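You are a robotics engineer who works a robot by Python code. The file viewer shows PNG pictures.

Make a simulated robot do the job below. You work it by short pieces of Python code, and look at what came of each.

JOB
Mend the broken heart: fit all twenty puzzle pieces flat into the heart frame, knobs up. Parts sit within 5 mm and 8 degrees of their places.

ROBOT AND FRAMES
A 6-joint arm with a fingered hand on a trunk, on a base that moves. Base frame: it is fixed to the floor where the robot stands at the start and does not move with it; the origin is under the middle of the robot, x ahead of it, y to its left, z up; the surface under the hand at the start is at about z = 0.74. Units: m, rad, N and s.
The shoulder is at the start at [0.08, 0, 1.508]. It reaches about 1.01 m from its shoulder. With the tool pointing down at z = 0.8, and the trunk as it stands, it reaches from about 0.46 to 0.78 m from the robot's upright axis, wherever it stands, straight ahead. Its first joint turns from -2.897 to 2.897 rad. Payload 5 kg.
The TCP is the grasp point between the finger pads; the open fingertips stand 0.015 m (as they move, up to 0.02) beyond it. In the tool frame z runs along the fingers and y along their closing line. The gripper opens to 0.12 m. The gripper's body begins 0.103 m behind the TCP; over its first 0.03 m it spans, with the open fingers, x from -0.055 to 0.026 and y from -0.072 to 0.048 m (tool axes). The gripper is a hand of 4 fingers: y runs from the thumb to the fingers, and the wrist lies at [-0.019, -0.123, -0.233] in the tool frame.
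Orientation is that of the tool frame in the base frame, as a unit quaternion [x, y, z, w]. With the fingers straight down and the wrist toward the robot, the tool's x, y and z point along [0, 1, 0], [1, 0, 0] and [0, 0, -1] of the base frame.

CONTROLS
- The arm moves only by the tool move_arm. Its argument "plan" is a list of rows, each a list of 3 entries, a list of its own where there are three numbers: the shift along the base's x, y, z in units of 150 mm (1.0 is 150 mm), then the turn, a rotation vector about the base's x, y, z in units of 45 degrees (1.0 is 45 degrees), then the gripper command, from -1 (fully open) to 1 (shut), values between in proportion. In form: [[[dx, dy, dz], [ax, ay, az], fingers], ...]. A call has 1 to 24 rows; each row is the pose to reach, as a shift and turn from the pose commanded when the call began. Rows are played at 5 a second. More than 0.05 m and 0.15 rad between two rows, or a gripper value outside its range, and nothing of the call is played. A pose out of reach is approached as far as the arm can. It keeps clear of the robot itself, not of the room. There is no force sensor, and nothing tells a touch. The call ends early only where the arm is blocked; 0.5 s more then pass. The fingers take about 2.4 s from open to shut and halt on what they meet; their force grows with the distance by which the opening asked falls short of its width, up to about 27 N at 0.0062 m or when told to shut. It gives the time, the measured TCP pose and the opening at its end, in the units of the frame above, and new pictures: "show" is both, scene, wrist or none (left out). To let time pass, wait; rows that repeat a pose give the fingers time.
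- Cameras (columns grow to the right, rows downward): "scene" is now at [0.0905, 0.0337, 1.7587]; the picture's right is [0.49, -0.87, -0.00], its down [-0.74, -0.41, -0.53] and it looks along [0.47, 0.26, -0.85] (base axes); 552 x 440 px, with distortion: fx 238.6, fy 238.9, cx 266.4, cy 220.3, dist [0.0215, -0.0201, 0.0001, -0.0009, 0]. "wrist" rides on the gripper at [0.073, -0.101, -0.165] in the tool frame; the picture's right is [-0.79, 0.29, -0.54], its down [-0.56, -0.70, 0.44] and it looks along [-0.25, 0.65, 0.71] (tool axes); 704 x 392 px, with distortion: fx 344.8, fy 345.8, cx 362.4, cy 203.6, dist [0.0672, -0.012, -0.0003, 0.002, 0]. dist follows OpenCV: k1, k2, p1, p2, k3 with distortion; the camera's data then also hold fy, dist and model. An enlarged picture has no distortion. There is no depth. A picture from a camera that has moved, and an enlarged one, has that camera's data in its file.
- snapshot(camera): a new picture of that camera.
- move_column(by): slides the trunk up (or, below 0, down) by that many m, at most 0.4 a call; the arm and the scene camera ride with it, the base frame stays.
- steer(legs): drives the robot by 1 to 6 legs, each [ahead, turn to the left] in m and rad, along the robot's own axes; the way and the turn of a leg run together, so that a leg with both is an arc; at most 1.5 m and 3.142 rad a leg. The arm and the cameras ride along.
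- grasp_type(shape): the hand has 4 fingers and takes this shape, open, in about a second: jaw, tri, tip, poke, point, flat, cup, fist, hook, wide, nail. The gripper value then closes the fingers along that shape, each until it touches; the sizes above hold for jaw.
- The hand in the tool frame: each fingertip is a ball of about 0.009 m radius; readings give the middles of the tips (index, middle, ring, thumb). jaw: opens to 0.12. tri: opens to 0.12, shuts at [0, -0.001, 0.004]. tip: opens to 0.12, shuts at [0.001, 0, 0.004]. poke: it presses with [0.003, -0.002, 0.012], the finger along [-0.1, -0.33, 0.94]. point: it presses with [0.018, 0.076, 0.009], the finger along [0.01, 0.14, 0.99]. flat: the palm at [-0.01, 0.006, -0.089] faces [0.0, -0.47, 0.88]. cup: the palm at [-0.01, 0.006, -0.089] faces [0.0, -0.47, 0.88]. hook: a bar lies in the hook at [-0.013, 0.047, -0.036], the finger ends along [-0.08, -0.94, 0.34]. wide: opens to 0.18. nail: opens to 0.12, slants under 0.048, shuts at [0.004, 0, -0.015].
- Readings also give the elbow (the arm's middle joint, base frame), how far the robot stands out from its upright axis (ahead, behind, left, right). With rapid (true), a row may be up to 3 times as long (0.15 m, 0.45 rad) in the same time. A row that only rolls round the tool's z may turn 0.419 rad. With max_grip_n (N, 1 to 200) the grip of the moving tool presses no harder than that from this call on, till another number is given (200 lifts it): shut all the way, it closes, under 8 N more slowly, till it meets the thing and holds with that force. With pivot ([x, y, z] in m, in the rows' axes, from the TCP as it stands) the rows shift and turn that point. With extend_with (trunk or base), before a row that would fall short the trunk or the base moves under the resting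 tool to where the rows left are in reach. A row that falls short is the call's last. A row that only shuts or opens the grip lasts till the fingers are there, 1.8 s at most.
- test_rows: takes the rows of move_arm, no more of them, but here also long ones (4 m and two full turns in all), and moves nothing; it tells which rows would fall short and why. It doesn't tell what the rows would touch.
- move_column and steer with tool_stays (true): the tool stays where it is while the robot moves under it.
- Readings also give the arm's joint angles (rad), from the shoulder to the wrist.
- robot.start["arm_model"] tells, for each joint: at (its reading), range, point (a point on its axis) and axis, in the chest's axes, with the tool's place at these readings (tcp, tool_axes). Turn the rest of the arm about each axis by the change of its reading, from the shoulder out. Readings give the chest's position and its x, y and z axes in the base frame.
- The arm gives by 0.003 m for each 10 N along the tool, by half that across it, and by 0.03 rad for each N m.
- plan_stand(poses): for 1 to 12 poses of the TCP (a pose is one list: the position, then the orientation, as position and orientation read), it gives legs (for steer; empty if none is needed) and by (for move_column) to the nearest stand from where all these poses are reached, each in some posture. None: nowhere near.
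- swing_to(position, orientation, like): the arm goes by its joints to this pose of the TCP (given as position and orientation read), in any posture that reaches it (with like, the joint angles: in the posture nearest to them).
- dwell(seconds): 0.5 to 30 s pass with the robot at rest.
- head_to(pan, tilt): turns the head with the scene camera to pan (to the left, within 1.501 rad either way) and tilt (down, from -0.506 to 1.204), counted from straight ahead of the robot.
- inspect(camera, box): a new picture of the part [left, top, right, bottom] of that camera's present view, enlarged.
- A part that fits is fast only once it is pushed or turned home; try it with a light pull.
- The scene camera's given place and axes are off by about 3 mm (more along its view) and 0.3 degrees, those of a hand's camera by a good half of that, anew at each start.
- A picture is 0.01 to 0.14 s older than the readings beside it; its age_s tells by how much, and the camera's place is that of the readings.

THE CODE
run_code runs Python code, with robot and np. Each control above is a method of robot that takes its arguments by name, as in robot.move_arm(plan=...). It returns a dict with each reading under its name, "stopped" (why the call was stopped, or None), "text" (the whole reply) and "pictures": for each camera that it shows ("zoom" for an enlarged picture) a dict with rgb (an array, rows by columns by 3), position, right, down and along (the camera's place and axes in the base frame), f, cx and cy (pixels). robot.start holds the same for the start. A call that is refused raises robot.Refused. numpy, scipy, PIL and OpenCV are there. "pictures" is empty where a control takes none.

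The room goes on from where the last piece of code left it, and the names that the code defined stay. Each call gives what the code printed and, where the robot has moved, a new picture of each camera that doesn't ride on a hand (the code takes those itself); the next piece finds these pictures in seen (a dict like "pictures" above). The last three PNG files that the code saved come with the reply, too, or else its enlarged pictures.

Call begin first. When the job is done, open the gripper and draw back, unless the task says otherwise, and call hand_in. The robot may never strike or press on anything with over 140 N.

Request:
begin()

```text
The code runs in /workdir/runs/start0.
clock: 0.0
position: [0.6441, -0.1172, 1.0304]
orientation: [0.707, 0.707, 0.0, -0.001]
width: 0.1193
shape: jaw
fingertips: [[0.008, 0.068, 0.0031], [-0.0148, 0.0687, 0.0054], [-0.0363, 0.0688, 0.0], [-0.0006, -0.0687, 0.0024]]
joint angles: [0.298, 0.274, 0.0, 1.819, 0.18, -1.468, -0.26]
elbow: [0.2208, -0.0412, 1.1263]
trunk travel left (down, up): [-0.788, 0.052]
robot x, y, heading: [-0.0008, 0.0002, -0.003]
stands out: [0.736, 0.296, 0.338, 0.338]
chest position: [-0.0001, -0.0008, 1.5085]
chest axes: [[1.0, 0.0, -0.0001], [0.0, 1.0, 0.0], [0.0001, 0.0, 1.0]]
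head pan, tilt: [0.51, 1.009]
at 0 s; pictures: scene
```

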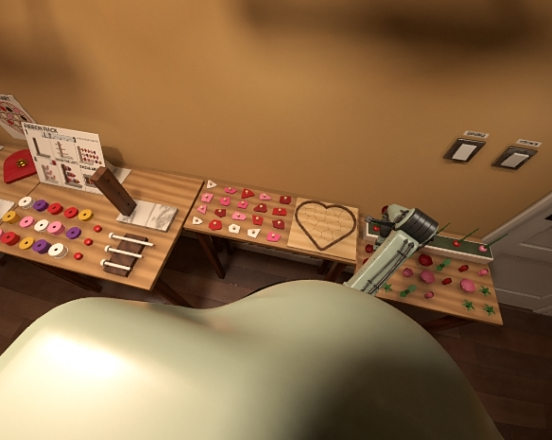

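```python
print({k:v for k,v in robot.start.items() if k not in('pictures','text')})
p=robot.start['pictures']
for k,v in p.items(): print(k,{a:b for a,b in v.items() if a!='rgb'})
r=robot.inspect(camera='scene',box=[180,165,370,270])
print(r['text'])
r=robot.snapshot(camera='wrist')
from PIL import Image
Image.fromarray(r['pictures']['wrist']['rgb']).save('w.png')
r2=robot.inspect(camera='scene',box=[180,165,370,270])
Image.fromarray(r2['pictures']['zoom']['rgb']).save('z.png')
print({a:b for a,b in r2['pictures']['zoom'].items() if a!='rgb'}, r2['pictures']['zoom']['rgb'].shape)
print({a:b for a,b in r['pictures']['wrist'].items() if a!='rgb'})
```

```text
{'stopped': None, 'clock': 0.0, 'position': [0.6441, -0.1172, 1.0304], 'orientation': [0.707, 0.707, 0.0, -0.001], 'width': 0.1193, 'shape': 'jaw', 'fingertips': [[0.008, 0.068, 0.0031], [-0.0148, 0.0687, 0.0054], [-0.0363, 0.0688, 0.0], [-0.0006, -0.0687, 0.0024]], 'joint angles': [0.298, 0.274, 0.0, 1.819, 0.18, -1.468, -0.26], 'elbow': [0.2208, -0.0412, 1.1263], 'trunk travel left (down, up)': [-0.788, 0.052], 'robot x, y, heading': [-0.0008, 0.0002, -0.003], 'stands out': [0.736, 0.296, 0.338, 0.338], 'chest position': [-0.0001, -0.0008, 1.5085], 'chest axes': [[1.0, 0.0, -0.0001], [0.0, 1.0, 0.0], [0.0001, 0.0, 1.0]], 'head pan, tilt': [0.51, 1.009], 'arm_model': {'at': [0.29915, 0.27314, 0.0, 1.81811, 0.17907, -1.46869, -0.25988], 'range': [[-2.86234, 2.86234], [-1.15192, 2.16421], [0.0, 0.0], [0.03491, 2.56563], [-2.86234, 2.86234], [-2.00713, 2.00713], [-3.00197, 3.00197]], 'point': [[0.0799, 0.0001, 0.1051], [0.0799, 0.0001, 0.0001], [0.1114, -0.0097, -0.1175], [0.2205, -0.0433, -0.3815], [0.329, -0.0768, -0.361], [0.5207, -0.1359, -0.2461], [0.5628, -0.1359, -0.302]], 'axis': [[0.0001, 0.0, -1.0], [-0.2946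, -0.9556, 0.0], [0.0, 0.0, 0.0], [-0.2946, -0.9556, 0.0], [0.8291, -0.2556, 0.4973], [-0.2053, -0.9664, -0.1545], [0.6019, -0.0002, -0.7986]], 'slides': [False, False, False, False, False, False, False], 'tcp': [0.6436, -0.1165, -0.479], 'tool_axes': [[0.0001, 1.0, -0.0002], [1.0, -0.0001, 0.0001], [0.0001, -0.0002, -1.0]]}}
scene {'position': array([0.0905, 0.0337, 1.7587]), 'right': array([ 4.886e-01, -8.725e-01, -1.000e-04]), 'down': array([-0.738 , -0.4132, -0.5335]), 'along': array([ 0.4655,  0.2607, -0.8458]), 'f': 238.6, 'cx': 266.4, 'cy': 220.3, 'fy': 238.9, 'dist': array([ 0.0215, -0.0201,  0.0001, -0.0009,  0.    ]), 'model': 'radial', 'age_s': 0.045}
wrist {'position': array([ 0.5439, -0.0449,  1.193 ]), 'right': array([ 0.2883, -0.7891,  0.5424]), 'down': array([-0.7001, -0.5602, -0.4429]), 'along': array([ 0.6533, -0.252 , -0.714 ]), 'f': 344.8, 'cx': 362.4, 'cy': 203.6, 'fy': 345.8, 'dist': array([ 0.0672, -0.012 , -0.0003,  0.002 ,  0.    ]), 'model': 'radial', 'age_s': 0.048}
2.91 times; it has an f, cx and cy of its own
{'position': array([0.0905, 0.0337, 1.7587]), 'right': array([ 4.886e-01, -8.725e-01, -1.000e-04]), 'down': array([-0.738 , -0.4132, -0.5335]), 'along': array([ 0.4655,  0.2607, -0.8458]), 'f': 694.9, 'cx': 250.8, 'cy': 229.6, 'age_s': 0.045} (443, 552, 3)
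{'position': array([ 0.5439, -0.0449,  1.193 ]), 'right': array([ 0.2883, -0.7891,  0.5424]), 'down': array([-0.7001, -0.5602, -0.4429]), 'along': array([ 0.6533, -0.252 , -0.714 ]), 'f': 344.8, 'cx': 362.4, 'cy': 203.6, 'fy': 345.8, 'dist': array([ 0.0672, -0.012 , -0.0003,  0.002 ,  0.    ]), 'model': 'radial', 'age_s': 0.048}
at 0 s; pictures: w.png, z.png
```

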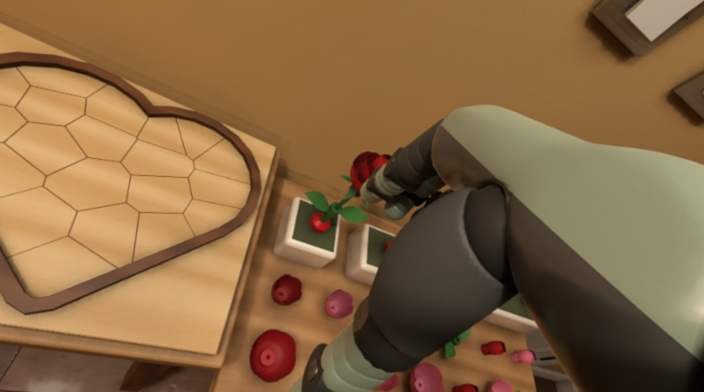

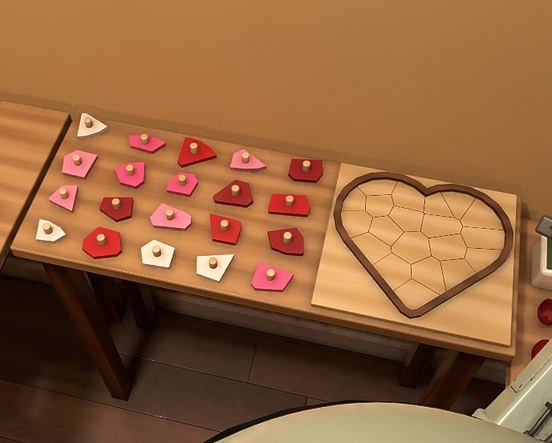

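```python
import cv2, pickle
from scipy.spatial.transform import Rotation as Rot
def ray(c,uv):
    uv=np.atleast_2d(np.array(uv,float))
    if 'dist' in c and c['dist'] is not None:
        K=np.array([[c['f'],0,c['cx']],[0,c.get('fy',c['f']),c['cy']],[0,0,1]])
        n=cv2.undistortPoints(uv.reshape(-1,1,2),K,np.array(c['dist'])).reshape(-1,2)
    else:
        n=np.c_[(uv[:,0]-c['cx'])/c['f'],(uv[:,1]-c['cy'])/c.get('fy',c['f'])]
    return n[:,:1]*np.array(c['right'])+n[:,1:]*np.array(c['down'])+np.array(c['along'])
def onz(c,uv,z):
    d=ray(c,uv); p=np.array(c['position'])
    return p+d*((z-p[2])/d[:,2:3])
def proj(c,P):
    P=np.atleast_2d(P)-np.array(c['position'])
    Z=P@np.array(c['along']); x=P@np.array(c['right'])/Z; y=P@np.array(c['down'])/Z
    if 'dist' in c and c['dist'] is not None:
        k1,k2,p1,p2,k3=c['dist']; r2=x*x+y*y
        s=1+k1*r2+k2*r2**2+k3*r2**3
        x,y=x*s+2*p1*x*y+p2*(r2+2*x*x), y*s+p1*(r2+2*y*y)+2*p2*x*y
    return np.c_[c['f']*x+c['cx'],c.get('fy',c['f'])*y+c['cy']]
def tri(obs):
    A=np.zeros((3,3));b=np.zeros(3)
    for c,uv in obs:
        d=ray(c,uv)[0];d/=np.linalg.norm(d);M=np.eye(3)-np.outer(d,d);A+=M;b+=M@np.array(c['position'])
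    P=np.linalg.solve(A,b)
    return P,[np.round(proj(c,P)[0]-uv,1) for c,uv in obs]
def save(a,n): Image.fromarray(a).save(n)
def zoom(cam,box): return robot.inspect(camera=cam,box=[int(b) for b in box])['pictures']['zoom']
w0=r['pictures']['wrist']; z0=r2['pictures']['zoom']
print(tri([(w0,(276,148)),(z0,(518,195))]))
print(tri([(w0,(216,355)),(z0,(510,345))]))
print(tri([(w0,(27,312)),(z0,(412,317))]))
print(tri([(w0,(150,108)),(z0,(426,188))]))
za=zoom('scene',[185,175,295,250]); zb=zoom('scene',[280,185,372,262])
save(za['rgb'],'a.png');save(zb['rgb'],'b.png'); print(za['f'],zb['f'])
```

```text
(array([ 0.88743775, -0.02843598,  0.80990678]), [array([ 1. , -0.7]), array([-0.8,  0.8])])
(array([ 0.62231369, -0.10067109,  0.81237904]), [array([0.7, 0.3]), array([-0.4, -0.2])])
(array([0.59228594, 0.04121747, 0.81750868]), [array([0.8, 1.4]), array([-0.4, -0.7])])
(array([0.82044343, 0.10909554, 0.81606421]), [array([ 1. , -1.8]), array([-0.4,  1.4])])
1199.6 1374.1
at 0 s; pictures: a.png, b.png
```

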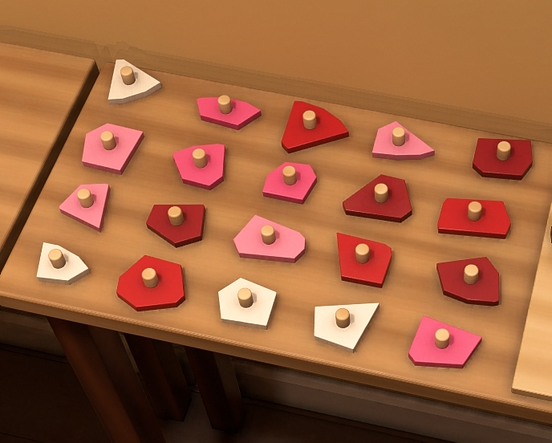

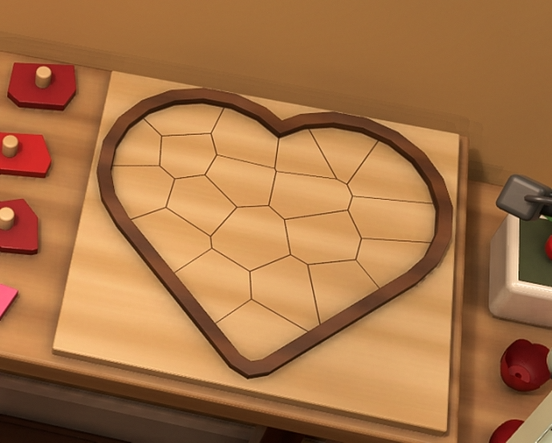

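```python
def ortho(c,z,x0,x1,y0,y1,res):
    # image: up=+x, left=+y
    xs=np.arange(x1,x0,-res); ys=np.arange(y1,y0,-res)
    X,Y=np.meshgrid(xs,ys,indexing='ij')
    uv=proj(c,np.c_[X.ravel(),Y.ravel(),np.full(X.size,z)]).astype(np.float32)
    return cv2.remap(c['rgb'],uv[:,0].reshape(X.shape),uv[:,1].reshape(X.shape),cv2.INTER_CUBIC)
o=ortho(z0,0.80,0.3,1.0,-0.25,0.85,0.001)
for x in np.arange(0.3,1.0,0.1): cv2.line(o,(0,int((1-x)*1000)),(1100,int((1-x)*1000)),(0,255,255),1); cv2.putText(o,'%.1f'%x,(0,int((1-x)*1000)),0,0.5,(255,255,255))
for y in np.arange(-0.2,0.85,0.1): cv2.line(o,(int((0.85-y)*1000),0),(int((0.85-y)*1000),700),(0,255,255),1); cv2.putText(o,'%.1f'%y,(int((0.85-y)*1000),15),0,0.5,(255,255,255))
save(o,'o.png')
s=robot.head_to(pan=0.0,tilt=0.9)['pictures']['scene']
save(cv2.resize(s['rgb'],None,fx=2,fy=2,interpolation=cv2.INTER_CUBIC),'s.png')
```

```text
at 1 s; pictures: scene, o.png, s.png
```

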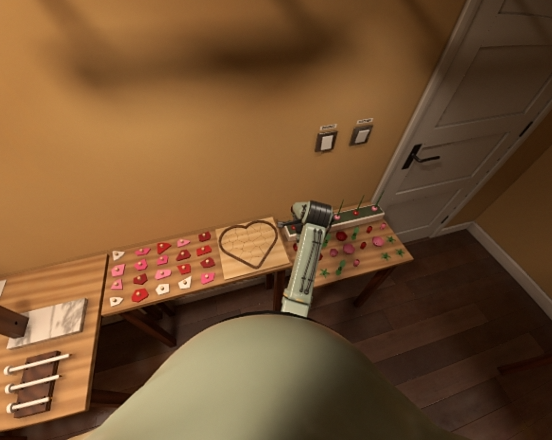

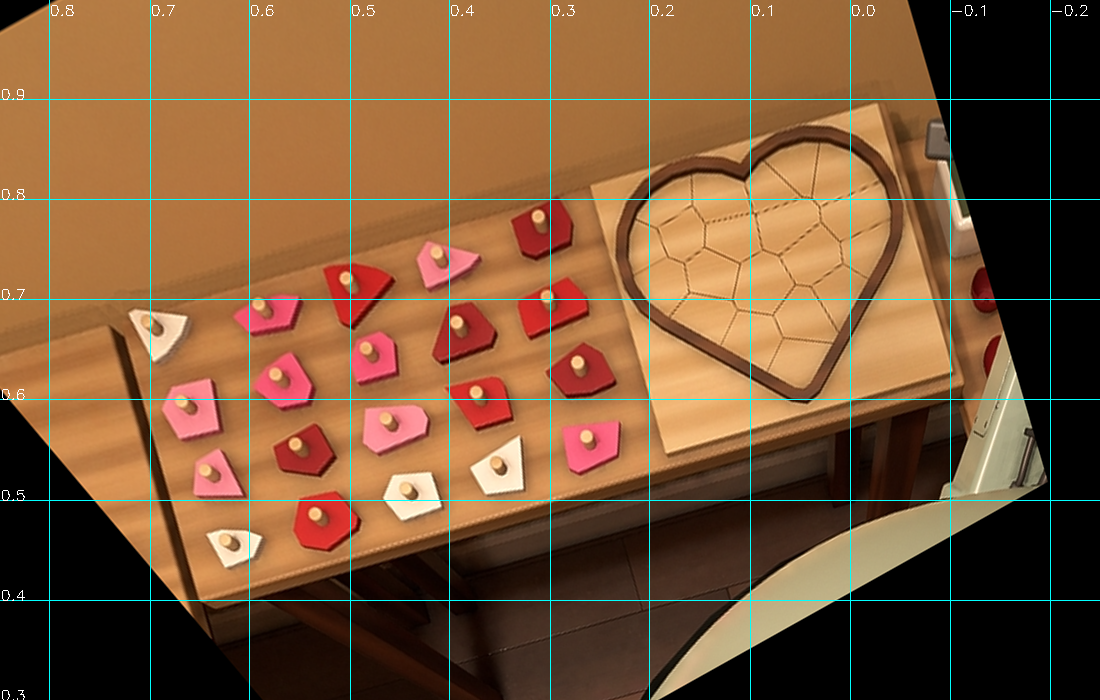

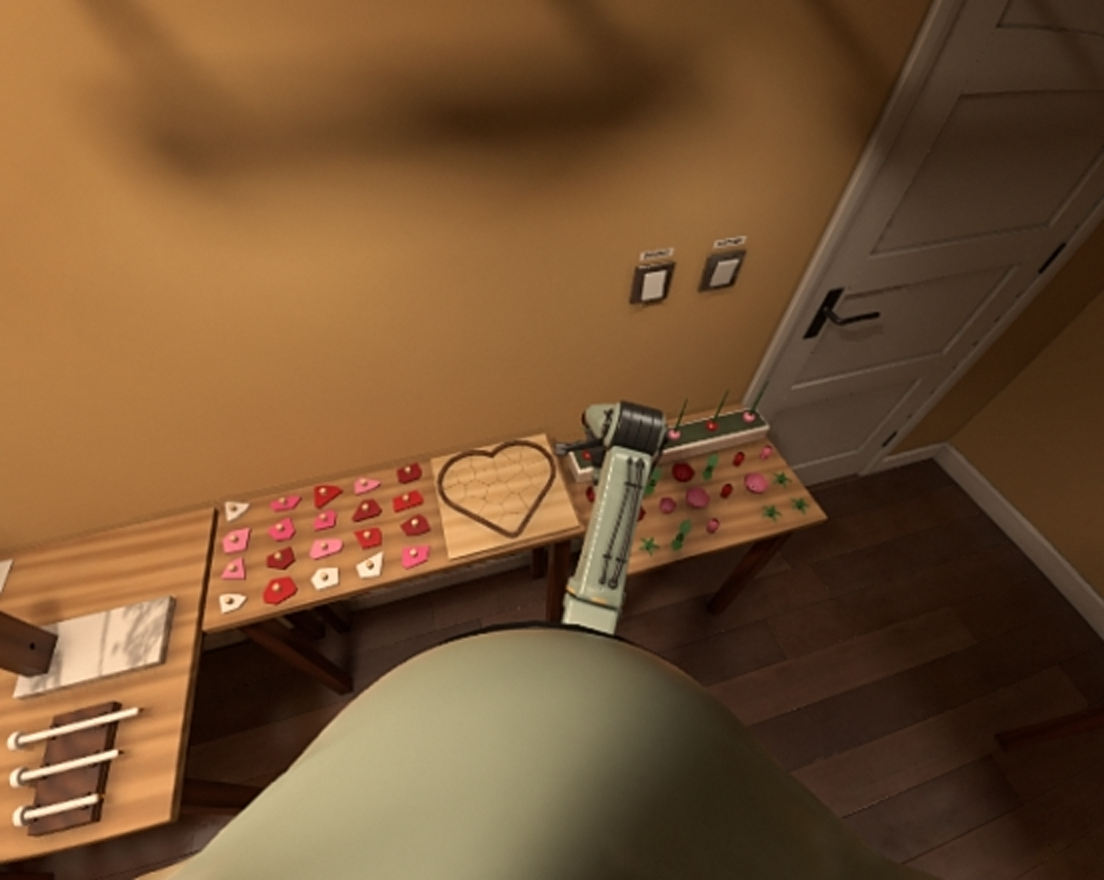

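```python
import time
AM=robot.start['arm_model']
q0=np.array(AM['at']);PT=np.array(AM['point']);AX=np.array(AM['axis']);RG=np.array(AM['range'])
TCP0=np.array(AM['tcp']);R0=np.array(AM['tool_axes']).T
def fk(q,full=False):
    R=np.eye(3);t=np.zeros(3);pts=[];axs=[]
    for i in range(7):
        pts.append(R@PT[i]+t)
        if i==2: axs.append(np.zeros(3)); continue
        a=AX[i]/np.linalg.norm(AX[i]);axs.append(R@a)
        Ri=Rot.from_rotvec(a*(q[i]-q0[i])).as_matrix()
        t=t+R@(PT[i]-Ri@PT[i]);R=R@Ri
    if full: return R@TCP0+t,R@R0,np.array(pts),np.array(axs)
    return R@TCP0+t,R@R0
p,R,pts,axs=fk(np.zeros(7),True)
print(np.round(pts,4));print(np.round(axs,3));print(p,np.round(R,3))
print('in tool', np.round((PT-TCP0)@R0,4), np.round(AX@R0,3))
for sh in ['tri','tip','nail']:
    r=robot.grasp_type(shape=sh);print(r['text'])
```

```text
[[ 7.990e-02  1.000e-04  1.051e-01]
 [ 7.990e-02  1.000e-04  1.000e-04]
 [ 7.990e-02  0.000e+00 -1.220e-01]
 [ 1.187e-01  0.000e+00 -4.070e-01]
 [ 8.000e-02 -0.000e+00 -5.158e-01]
 [ 7.990e-02 -0.000e+00 -7.469e-01]
 [ 7.990e-02 -0.000e+00 -8.169e-01]]
[[ 0.  0. -1.]
 [ 0. -1.  0.]
 [ 0.  0.  0.]
 [ 0. -1.  0.]
 [ 0. -0. -1.]
 [ 0. -1.  0.]
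 [ 0. -0. -1.]]
[ 0.03787611  0.01938114 -1.00689913] [[-0.     0.799 -0.602]
 [ 1.     0.    -0.   ]
 [-0.    -0.602 -0.799]]
in tool [[ 0.1164 -0.5637 -0.5842]
 [ 0.1164 -0.5637 -0.4792]
 [ 0.1067 -0.5322 -0.3616]
 [ 0.0731 -0.4231 -0.0976]
 [ 0.0396 -0.3146 -0.118 ]
 [-0.0195 -0.1229 -0.2329]
 [-0.0194 -0.0808 -0.177 ]] [[ 0.     0.     1.   ]
 [-0.956 -0.295  0.   ]
 [ 0.     0.     0.   ]
 [-0.956 -0.295  0.   ]
 [-0.256  0.829 -0.497]
 [-0.966 -0.205  0.155]
 [ 0.     0.602  0.799]]
clock: 2.2
position: [0.644, -0.1172, 1.0305]
orientation: [0.707, 0.707, 0.0, -0.001]
width: 0.1184
shape: tri
fingertips: [[0.0108, 0.0684, 0.0043], [-0.0105, 0.0688, 0.0049], [-0.0331, -0.0084, -0.0626], [0.0003, -0.0698, 0.0016]]
joint angles: [0.298, 0.272, 0.0, 1.819, 0.178, -1.468, -0.26]
elbow: [0.2208, -0.0412, 1.1263]
trunk travel left (down, up): [-0.788, 0.052]
robot x, y, heading: [-0.0008, 0.0002, -0.003]
stands out: [0.736, 0.296, 0.338, 0.338]
chest position: [-0.0002, -0.0008, 1.5085]
chest axes: [[1.0, 0.0, 0.0], [0.0, 1.0, 0.0], [0.0, 0.0, 1.0]]
head pan, tilt: [0.002, 0.901]
clock: 3.1
position: [0.644, -0.1172, 1.0305]
orientation: [0.707, 0.707, 0.0, -0.001]
width: 0.113
shape: tip
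fingertips: [[0.0011, 0.0677, 0.0034], [-0.0117, -0.0041, -0.0501], [-0.0325, -0.0081, -0.0655], [0.0003, -0.0698, 0.0016]]
joint angles: [0.298, 0.272, 0.0, 1.819, 0.178, -1.468, -0.26]
elbow: [0.2208, -0.0412, 1.1263]
trunk travel left (down, up): [-0.788, 0.052]
robot x, y, heading: [-0.0008, 0.0002, -0.003]
stands out: [0.723, 0.296, 0.338, 0.338]
chest position: [-0.0001, -0.0008, 1.5085]
chest axes: [[1.0, 0.0, 0.0], [0.0, 1.0, 0.0], [0.0, 0.0, 1.0]]
head pan, tilt: [0.002, 0.901]
clock: 4.1
position: [0.6441, -0.1172, 1.0304]
orientation: [0.707, 0.707, 0.0, -0.001]
width: 0.1136
shape: nail
fingertips: [[-0.0001, 0.0679, 0.0028], [-0.0111, -0.004, -0.0549], [-0.0325, -0.0081, -0.0655], [0.0003, -0.0698, 0.0016]]
joint angles: [0.298, 0.274, 0.0, 1.819, 0.18, -1.468, -0.26]
elbow: [0.2208, -0.0412, 1.1263]
trunk travel left (down, up): [-0.788, 0.052]
robot x, y, heading: [-0.0008, 0.0002, -0.003]
stands out: [0.724, 0.296, 0.338, 0.338]
chest position: [-0.0001, -0.0008, 1.5085]
chest axes: [[1.0, 0.0, -0.0001], [0.0, 1.0, 0.0], [0.0001, 0.0, 1.0]]
head pan, tilt: [0.002, 0.901]
at 4 s; pictures: scene
```

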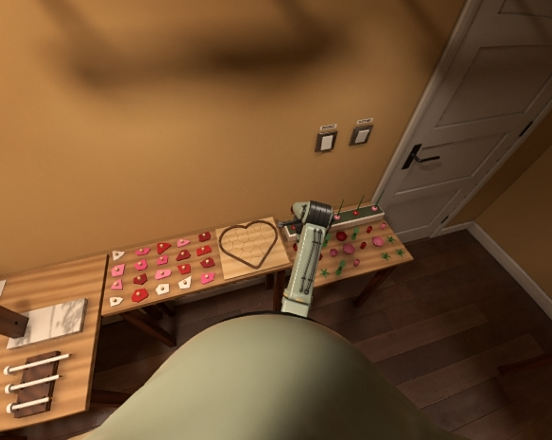

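```python
def grip(g,**k): return robot.move_arm(plan=[[[0,0,0],[0,0,0],g]],**k)
for sh in ['tri','tip']:
    robot.grasp_type(shape=sh)
    for g in [0.0,0.3,0.5,0.7,0.8,1.0]:
        r=grip(g,show='wrist'); print(sh,g,r['width'],r['fingertips'],r['clock'])
        if g==0.7: save(r['pictures']['wrist']['rgb'],sh+'.png')
robot.grasp_type(shape='tri'); r=grip(0.5)
z=zoom('scene',[265,180,365,260]);save(z['rgb'],'z.png')
```

```text
tri 0.0 0.0605 [[0.0115, 0.0388, 0.0056], [-0.0121, 0.039, 0.0062], [-0.0325, -0.0081, -0.0655], [0.0001, -0.0419, 0.0034]] 9.0
tri 0.3 0.0424 [[0.0109, 0.03, 0.005], [-0.0107, 0.0299, 0.0046], [-0.0333, -0.0099, -0.0647], [-0.0005, -0.0309, 0.003]] 10.3
tri 0.5 0.0295 [[0.0105, 0.0219, 0.0042], [-0.0109, 0.0227, 0.004], [-0.0324, -0.0081, -0.0664], [0.0001, -0.0224, 0.0028]] 11.4
tri 0.7 0.0196 [[0.0107, 0.0186, 0.005], [-0.0109, 0.0187, 0.0036], [-0.033, -0.0077, -0.0654], [0.0003, -0.0198, 0.0025]] 12.7
tri 0.8 0.0121 [[0.0107, 0.0118, 0.0041], [-0.0106, 0.0119, 0.0051], [-0.0325, -0.0092, -0.0664], [0.0008, -0.0092, 0.0011]] 13.6
tri 1.0 0.0001 [[0.0104, 0.005, 0.0037], [-0.0137, 0.0032, 0.0018], [-0.0335, -0.0078, -0.0692], [-0.0004, -0.0028, 0.0006]] 14.7
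tip 0.0 0.0612 [[-0.0003, 0.0393, 0.0048], [-0.0117, -0.0046, -0.0559], [-0.0337, -0.0081, -0.065], [-0.0002, -0.0413, 0.003]] 17.4
tip 0.3 0.0441 [[0.0005, 0.0298, 0.0033], [-0.0115, -0.0038, -0.0552], [-0.0337, -0.0081, -0.065], [0.0007, -0.0309, 0.0023]] 18.9
tip 0.5 0.0301 [[0.0016, 0.0246, 0.0047], [-0.0113, -0.0038, -0.0557], [-0.0337, -0.0081, -0.065], [-0.0002, -0.0251, 0.0028]] 20.2
tip 0.7 0.0176 [[0.0025, 0.0146, 0.0036], [-0.0113, -0.0038, -0.0557], [-0.033, -0.0085, -0.0664], [0.0011, -0.0172, 0.0024]] 21.3
tip 0.8 0.0125 [[0.0022, 0.0136, 0.0043], [-0.0107, -0.0039, -0.0547], [-0.0328, -0.0071, -0.0645], [0.0003, -0.017, 0.0037]] 22.2
tip 1.0 0.0 [[0.0027, 0.0045, 0.0054], [-0.0108, -0.0036, -0.0557], [-0.0336, -0.0077, -0.0664], [-0.0002, -0.0099, 0.0044]] 23.3
at 27 s; pictures: scene, tri.png, tip.png, z.png
```

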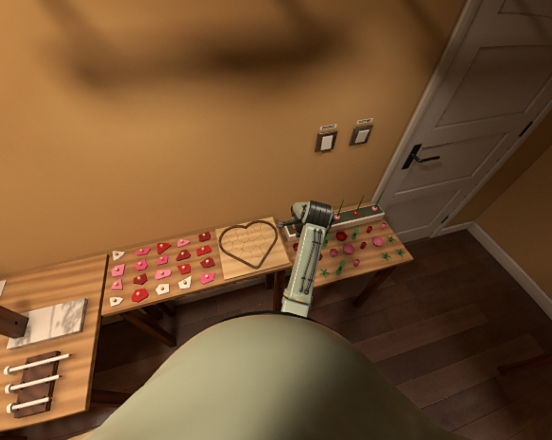

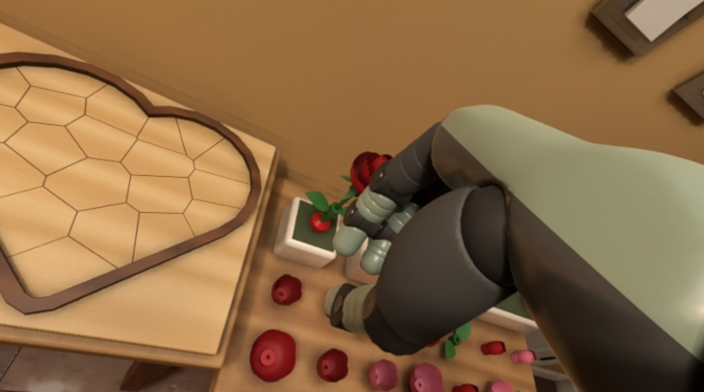

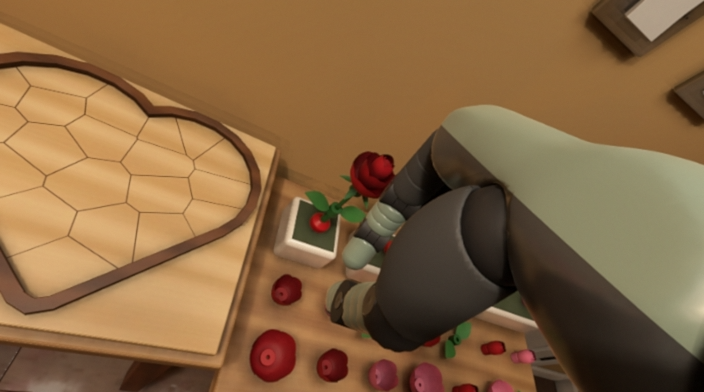

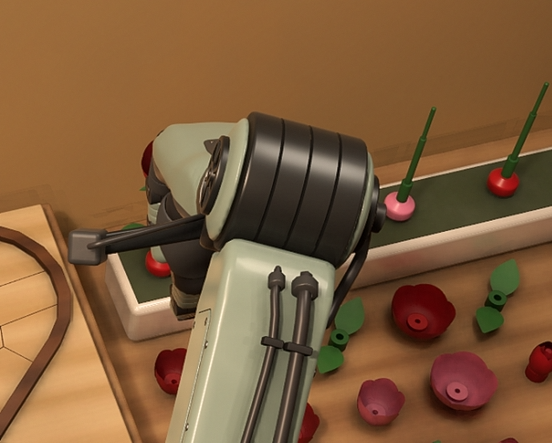

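```python
TH=np.radians(15.3)
def uv2xy(u,v): return np.array([u*np.cos(TH)-v*np.sin(TH),u*np.sin(TH)+v*np.cos(TH)])
def xy2uv(p): p=np.asarray(p); return np.stack([p[...,0]*np.cos(TH)+p[...,1]*np.sin(TH),-p[...,0]*np.sin(TH)+p[...,1]*np.cos(TH)],-1)
RD=np.array([[0,1,0],[1,0,0],[0,0,-1.]]).T
def Rz(a): return Rot.from_rotvec([0,0,a]).as_matrix()
def Rtool(yaw): return Rz(yaw)@RD
pz,Rzero=fk(np.zeros(7))
WT=np.array([-0.0194,-0.1229,-0.2329])
def ik(p,R):
    # chest frame, analytic; returns list of solutions
    W=p+R@WT; d=W-np.array([0.0799,0,0]); q1=-np.arctan2(d[1],d[0]); rr=np.hypot(d[0],d[1]); L=np.hypot(rr,d[2])
    a=np.hypot(0.0388,0.407); b=np.hypot(0.0388,0.3399); al=np.arctan2(0.0388,0.407); be=np.arctan2(0.0388,0.3399)
    c=(L*L-a*a-b*b)/(2*a*b)
    if abs(c)>1: return []
    e=np.arccos(c); q4=e+al+be
    q2=np.arctan2(rr,-d[2])-np.arctan2(b*np.sin(e),a+b*np.cos(e))-al
    R4=Rz(-q1)@Rot.from_rotvec([0,-(q2+q4),0]).as_matrix()
    M=R4.T@R@Rzero.T
    e1,e2,e3=Rot.from_matrix(M).as_euler('ZYZ')
    out=[]
    for (x,y,z) in[(e1,e2,e3),(e1+np.pi,-e2,e3+np.pi)]:
        w=lambda t:(t+np.pi)%(2*np.pi)-np.pi
        out.append(np.array([q1,q2,0,q4,w(-x),-y,w(-z)]))
    return out
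print(np.round(ik(TCP0,R0),3))
def ok(q): return np.all(q>=RG[:,0]-1e-6)&np.all(q<=RG[:,1]+1e-6) and q[3]>0.45
for (su,sv,sz) in [(0.12,0.125,1.35),(0.16,0.125,1.35),(0.16,0.10,1.4),(0.16,0.125,1.3),(0.2,0.1,1.4)]:
    print(su,sv,sz)
    for (u,v) in [(0.61,0.48),(0.83,0.48),(0.61,0.1),(0.83,0.1),(0.62,-0.12),(0.8,-0.2),(0.8,-0.02)]:
        s=''
        for y in range(-130,131,10):
            good=True
            for z in (0.82,0.88):
                sol=[q for q in ik(np.array([u-su,v-sv,z-sz]),Rtool(np.radians(y))) if q[5]<0 and ok(q)]
                good&=len(sol)>0
            s+='#' if good else '.'
        print('  ',u,v,s)
print(xy2uv(np.array([[0.40,0.65],[0.615,-0.11],[0.897,-0.03],[0.70,0.73],[0.675,0.695],[0.775,0.31],[0.455,0.62]])))
```

```text
[[ 0.299  0.273  0.     1.818  0.179 -1.469 -0.26 ]
 [ 0.299  0.273  0.     1.818 -2.963  1.469  2.882]]
0.12 0.125 1.35
   0.61 0.48 .........##################
   0.83 0.48 .........#############.....
   0.61 0.1 ......##############.......
   0.83 0.1 ..#####################....
   0.62 -0.12 ...###############.........
   0.8 -0.2 .#################.........
   0.8 -0.02 ..#####################....
0.16 0.125 1.35
   0.61 0.48 ..........################.
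   0.83 0.48 .......#################...
   0.61 0.1 .......#############.......
   0.83 0.1 ....####################...
   0.62 -0.12 ...###############.........
   0.8 -0.2 ####################.......
   0.8 -0.02 ...###################.....
0.16 0.1 1.4
   0.61 0.48 .........##################
   0.83 0.48 .........#############.....
   0.61 0.1 ......###############......
   0.83 0.1 ..#######################..
   0.62 -0.12 ..#################........
   0.8 -0.2 ###################........
   0.8 -0.02 ..######################...
0.16 0.125 1.3
   0.61 0.48 ...........##############..
   0.83 0.48 .......##################..
   0.61 0.1 ........##########.........
   0.83 0.1 .....#################.....
   0.62 -0.12 ....############...........
   0.8 -0.2 .####################......
   0.8 -0.02 ....#################......
0.2 0.1 1.4
   0.61 0.48 .........##################
   0.83 0.48 ........################...
   0.61 0.1 ......###############......
   0.83 0.1 ....#####################..
   0.62 -0.12 ..################.........
   0.8 -0.2 #####################......
   0.8 -0.02 ...####################....
[[ 0.55734045  0.5214131 ]
 [ 0.56417678 -0.26838324]
 [ 0.85729181 -0.26563085]
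 [ 0.86781752  0.51941578]
 [ 0.83446803  0.4922531 ]
 [ 0.82933264  0.09451119]
 [ 0.60247492  0.47796336]]
at 27 s; pictures: none, as the robot has not moved
```

```python
S={'g':0.5,'last':r}
def pose(r=None):
    r=r or S['last']; return np.array(r['position']),Rot.from_quat(r['orientation']).as_matrix()
S['p'],S['R']=pose()
S['R']=RD.copy()
def rows_to(p0,R0_,p1,R1,g,step=0.045,astep=0.13,n=None):
    dv=Rot.from_matrix(R1@R0_.T).as_rotvec(); dp=p1-p0
    n=n or max(1,int(np.ceil(max(np.linalg.norm(dp)/step,np.linalg.norm(dv)/astep))))
    return [(p0+dp*k/n,Rot.from_rotvec(dv*k/n).as_matrix()@R0_,g) for k in range(1,n+1)]
def play(seq,show=None,**kw):
    r=None
    for i in range(0,len(seq),20):
        ch=seq[i:i+20]
        plan=[[list(map(float,(p-S['p'])/0.15)),list(map(float,Rot.from_matrix(R@S['R'].T).as_rotvec()/(np.pi/4))),float(g)] for p,R,g in ch]
        k=dict(kw)
        if show and i+20>=len(seq): k['show']=show
        r=robot.move_arm(plan=plan,**k); S['last']=r
        S['p'],S['R'],S['g']=ch[-1]
        pm,Rm=pose(r)
        if r['stopped'] or np.linalg.norm(pm-S['p'])>0.008:
            print('STOP',r['text']); S['p'],S['R']=pm,Rm
            raise RuntimeError('move fell short')
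    return r
def goto(p,R=None,g=None,step=0.045,astep=0.13,**kw):
    R=S['R'] if R is None else R; g=S['g'] if g is None else g
    return play(rows_to(S['p'],S['R'],np.array(p,float),R,g,step,astep),**kw)
def err():
    pm,Rm=pose(); return np.round((pm-S['p'])*1000,1),np.round(np.degrees(Rot.from_matrix(Rm@S['R'].T).as_rotvec()),2)
r=goto([0.60,-0.1,1.06]); r=goto([0.50,0.0,1.06]); print(r['text'],err())
t=uv2xy(0.14,0.09); a=np.arctan2(t[1],t[0]); print(t,a)
r=robot.steer(legs=[[0,float(a)],[float(np.linalg.norm(t)),0],[0,float(TH-a)]]); S['last']=r; print(r['text'])
```

```text
clock: 28.8
position: [0.5007, 0.0008, 1.0592]
orientation: [0.708, 0.707, 0.0, 0.001]
width: 0.0293
shape: tri
fingertips: [[0.0112, 0.0239, 0.0051], [-0.0105, 0.0238, 0.0046], [-0.0336, -0.008, -0.0652], [-0.0006, -0.0244, 0.0047]]
joint angles: [0.061, -0.058, 0.0, 2.34, 0.035, -1.635, -0.047]
elbow: [0.0957, 0.0001, 1.0989]
joints allow a turn about the tool's z of: [1.047, -1.047]
trunk travel left (down, up): [-0.788, 0.052]
robot x, y, heading: [-0.0008, 0.0002, -0.003]
stands out: [0.572, 0.296, 0.338, 0.338]
chest position: [0.0009, -0.0002, 1.5088]
chest axes: [[1.0, 0.0, -0.0005], [0.0, 1.0, 0.0003], [0.0005, -0.0003, 1.0]]
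head pan, tilt: [0.002, 0.901] (array([ 0.7,  0.8, -0.8]), array([-0.08, -0.08, -0.08]))
[0.11128946 0.12375239] 0.8383728553887592
clock: 34.8
position: [0.5955, 0.2583, 1.0595]
orientation: [0.606, 0.796, 0.0, 0.001]
width: 0.0293
shape: tri
fingertips: [[0.0112, 0.0239, 0.0051], [-0.0105, 0.0238, 0.0046], [-0.0336, -0.008, -0.0652], [-0.0006, -0.0244, 0.0047]]
joint angles: [0.061, -0.056, 0.0, 2.339, 0.037, -1.637, -0.047]
elbow: [0.2065, 0.1452, 1.1018]
trunk travel left (down, up): [-0.788, 0.052]
robot x, y, heading: [0.1129, 0.1248, 0.27]
stands out: [0.572, 0.296, 0.338, 0.338]
chest position: [0.1136, 0.1236, 1.5088]
chest axes: [[0.964, 0.2658, -0.0001], [-0.2658, 0.964, -0.0003], [0.0001, 0.0003, 1.0]]
head pan, tilt: [0.002, 0.901]
at 35 s; pictures: scene
```

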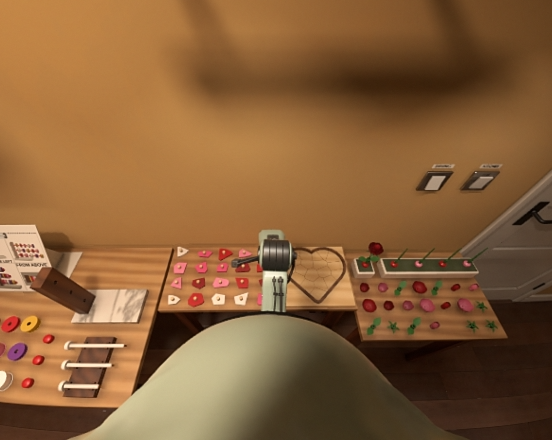

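```python
def sync():
    S['p'],S['R']=pose()
def P3(u,v,z): return np.r_[uv2xy(u,v),z]
def RT(deg): return Rtool(TH+np.radians(deg))
r=robot.move_column(by=-0.06); S['last']=r; sync(); print(r['position'],r['chest position'])
r=goto(P3(0.62,-0.12,1.0),RT(0),show='wrist'); print(r['position'],r['chest position'],err())
r=robot.head_to(pan=0.25,tilt=1.05); sc=r['pictures']['scene']
def boxaround(c,P,w,h):
    x,y=proj(c,P)[0]; return [x-w/2,y-h/2,x+w/2,y+h/2]
ZP=[]
for v in (0.39,0.2):
    z=zoom('scene',boxaround(sc,P3(0.71,v,0.805),92,73)); ZP.append(z); print(z['f'],z['rgb'].shape)
save(np.hstack([z['rgb'] for z in ZP]),'a.png')
r=goto(P3(0.62,0.3,1.0),RT(0),show='wrist'); print(r['position'],r['chest position'],err())
save(r['pictures']['wrist']['rgb'],'w.png')
r=robot.head_to(pan=-0.3,tilt=1.05); sc=r['pictures']['scene']
ZF=zoom('scene',boxaround(sc,P3(0.72,-0.115,0.805),92,73)); save(cv2.resize(ZF['rgb'],None,fx=2,fy=2,interpolation=cv2.INTER_CUBIC),'b.png')
```

```text
[0.5974, 0.2591, 0.9994] [0.1136, 0.1236, 1.4479]
[0.6296, 0.0449, 0.9977] [0.114, 0.1232, 1.4479] (array([-0.1, -3. , -2.3]), array([0.32, 0.04, 0.23]))
1434.8 (443, 552, 3)
1433.3 (443, 552, 3)
[0.5163, 0.4506, 1.0013] [0.1134, 0.1216, 1.4481] (array([-2.6, -2.4,  1.3]), array([-0.09,  0.07,  0.14]))
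at 43 s; pictures: scene, a.png, w.png, b.png
```

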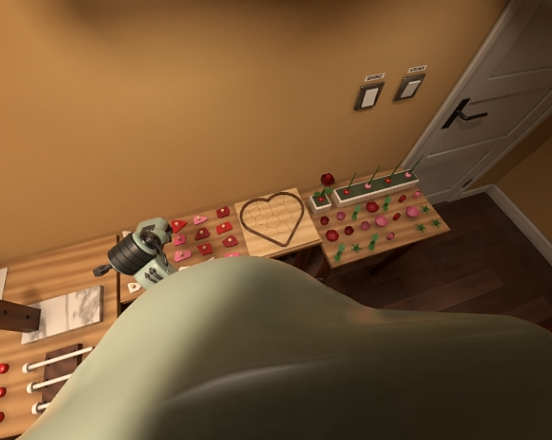

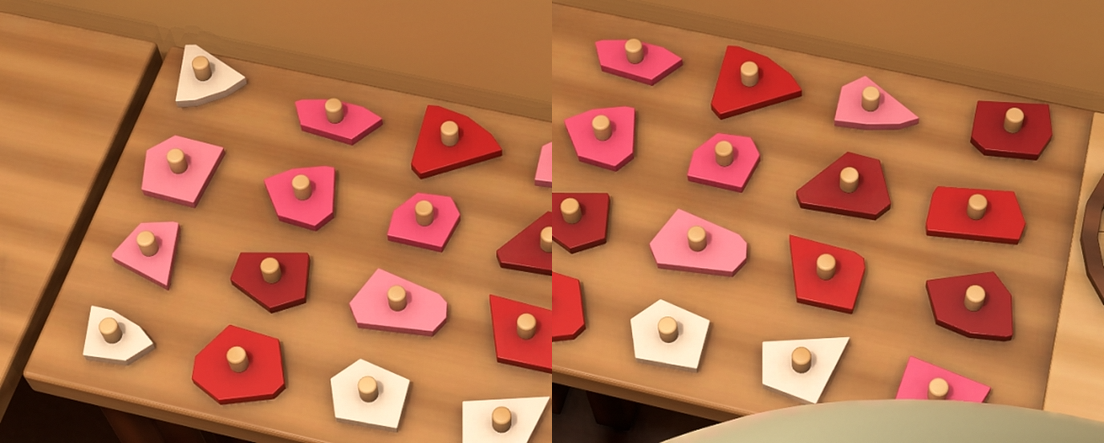

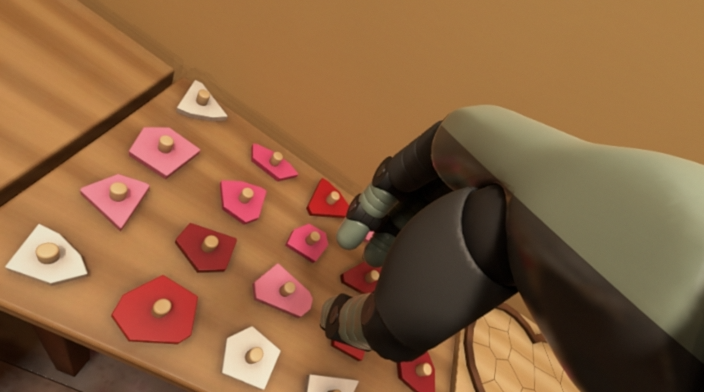

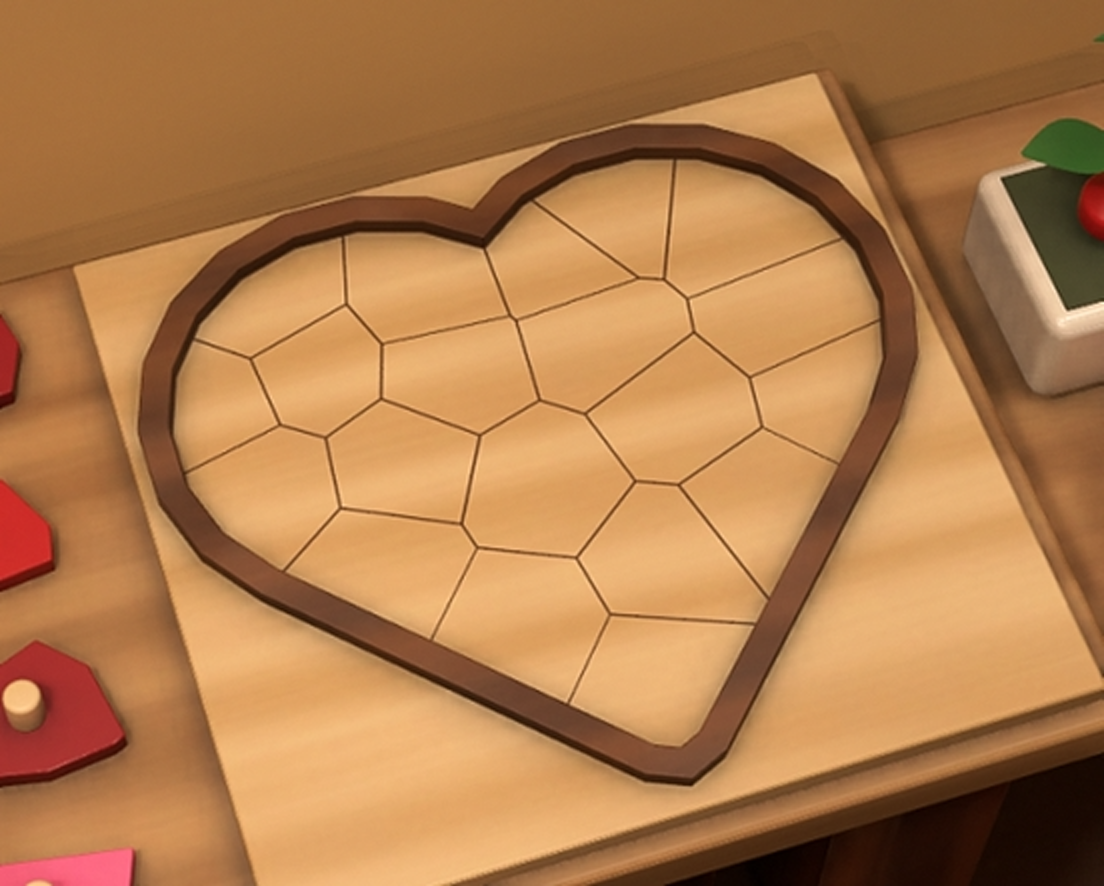

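```python
def settle(p,R,n=1,tol=0.0004):
    for i in range(n):
        pm,Rm=pose()
        if np.linalg.norm(pm-p)<tol and np.linalg.norm(Rot.from_matrix(Rm@R.T).as_rotvec())<0.003: break
        sync(); goto(p,R)
def wview(boxes):
    out=[]
    for b in boxes:
        z=zoom('wrist',b); z['tp'],z['tR']=pose(); z['q']=np.array(S['last']['joint angles']); out.append(z)
    return out
LEFT=[[0,0,372,207],[0,185,372,392]]
FV=[]
for (u,v,z,y) in [(0.70,-0.22,1.0,0),(0.70,-0.17,0.93,0),(0.74,-0.2,0.9,0),(0.65,-0.2,0.95,-40),(0.63,-0.14,0.93,-75),(0.72,-0.08,0.9,-20),(0.76,-0.18,0.95,35),(0.78,-0.14,0.92,60),(0.70,-0.14,0.88,20),(0.68,-0.12,0.86,-30)]:
    r=goto(P3(u,v,z),RT(y),show='wrist'); e=err()
    w=r['pictures']['wrist']; 
    FV.append(dict(full=w,z=wview(LEFT),r=r)); print(u,v,z,y,e,r['chest position'],r['joint angles'])
    pm,Rm=pose(); print('    ',np.round(Rm.T@(w['position']-pm),4),np.round(Rm.T@w['along'],4),FV[-1]['z'][0]['f'],FV[-1]['z'][0]['rgb'].shape, np.round(FV[-1]['z'][0]['position']-w['position'],4))
def mosaic(ims,nc):
    ims=list(ims)
    while len(ims)%nc: ims.append(np.zeros_like(ims[0]))
    return np.vstack([np.hstack(ims[i:i+nc]) for i in range(0,len(ims),nc)])
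save(mosaic([f['full']['rgb'][:,:420] for f in FV],4),'a.png')
save(np.vstack([z['rgb'] for z in FV[1]['z']]),'b.png')
```

```text
0.7 -0.22 1.0 0 (array([-0.5, -1.3, -3. ]), array([0.14, 0.18, 0.23])) [0.1129, 0.1254, 1.4486] [0.752, 0.356, 0.0, 1.785, 0.426, -1.635, -0.613]
     [ 0.0731 -0.0995 -0.1649] [-0.2531  0.654   0.7128] 666.4 (390, 704, 3) [0. 0. 0.]
0.7 -0.17 0.93 0 (array([-1.7, -1.2, -0.1]), array([-0.09,  0.07,  0.14])) [0.1135, 0.1246, 1.4486] [0.674, 0.215, 0.0, 1.778, 0.386, -1.468, -0.609]
     [ 0.0718 -0.0999 -0.1645] [-0.2536  0.6543  0.7125] 666.4 (390, 704, 3) [0. 0. 0.]
0.74 -0.2 0.9 0 (array([-0.1, -0.8,  0.3]), array([0.12, 0.34, 0.23])) [0.1134, 0.1248, 1.4486] [0.672, 0.319, 0.0, 1.536, 0.394, -1.346, -0.66]
     [ 0.0719 -0.101  -0.1628] [-0.2525  0.6547  0.7125] 666.4 (390, 704, 3) [0. 0. 0.]
0.65 -0.2 0.95 -40 (array([-0.9, -0.6,  0. ]), array([ 0.34, -0.32,  0.05])) [0.1133, 0.125, 1.4486] [0.621, 0.094, 0.0, 1.998, -0.042, -1.447, 0.072]
     [ 0.0727 -0.0998 -0.1641] [-0.2513  0.6527  0.7148] 666.4 (390, 704, 3) [0. 0. 0.]
0.63 -0.14 0.93 -75 (array([-2.1, -1.3, -0.8]), array([-0.25,  0.05, -0.39])) [0.1135, 0.125, 1.4486] [0.318, 0.035, 0.0, 2.007, -0.536, -1.642, 0.848]
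     [ 0.0717 -0.1001 -0.1643] [-0.2493  0.6541  0.7141] 666.4 (390, 704, 3) [0. 0. 0.]
0.72 -0.08 0.9 -20 (array([-0.9, -1. , -1.2]), array([ 0.16, -0.01,  0.24])) [0.1133, 0.1248, 1.4486] [0.379, 0.079, 0.0, 1.862, 0.021, -1.295, -0.03]
     [ 0.0712 -0.1019 -0.1646] [-0.2527  0.653   0.7139] 666.4 (390, 704, 3) [0. 0. 0.]
0.76 -0.18 0.95 35 (array([-1.6, -1.1,  1.4]), array([0.15, 0.07, 0.33])) [0.1146, 0.1219, 1.4479] [0.679, 0.525, 0.0, 1.361, 0.623, -1.663, -1.161]
     [ 0.0701 -0.1009 -0.1638] [-0.2495  0.653   0.7151] 666.4 (390, 704, 3) [0. 0. 0.]
0.78 -0.14 0.92 60 (array([0.1, 0. , 1.3]), array([-0.21,  0.14, -0.12])) [0.1143, 0.124, 1.4481] [0.597, 0.648, 0.0, 1.058, 0.651, -1.721, -1.543]
     [ 0.0712 -0.102  -0.1629] [-0.2506  0.6557  0.7122] 666.4 (390, 704, 3) [0. 0. 0.]
0.7 -0.14 0.88 20 (array([-0.1, -0.4, -1.7]), array([-0.15,  0.21, -0.22])) [0.1144, 0.1238, 1.4481] [0.668, 0.23, 0.0, 1.606, 0.536, -1.475, -0.965]
     [ 0.0704 -0.1012 -0.1653] [-0.2528  0.654   0.713 ] 666.4 (390, 704, 3) [0. 0. 0.]
0.68 -0.12 0.86 -30 (array([-1.4, -0.8,  0.8]), array([ 0.02,  0.16, -0.09])) [0.1141, 0.1241, 1.4481] [0.456, 0.005, 0.0, 1.833, -0.049, -1.194, 0.077]
     [ 0.0723 -0.0997 -0.1621] [-0.2544  0.6525  0.7139] 666.4 (390, 704, 3) [0. 0. 0.]
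at 59 s; pictures: scene, a.png, b.png
```

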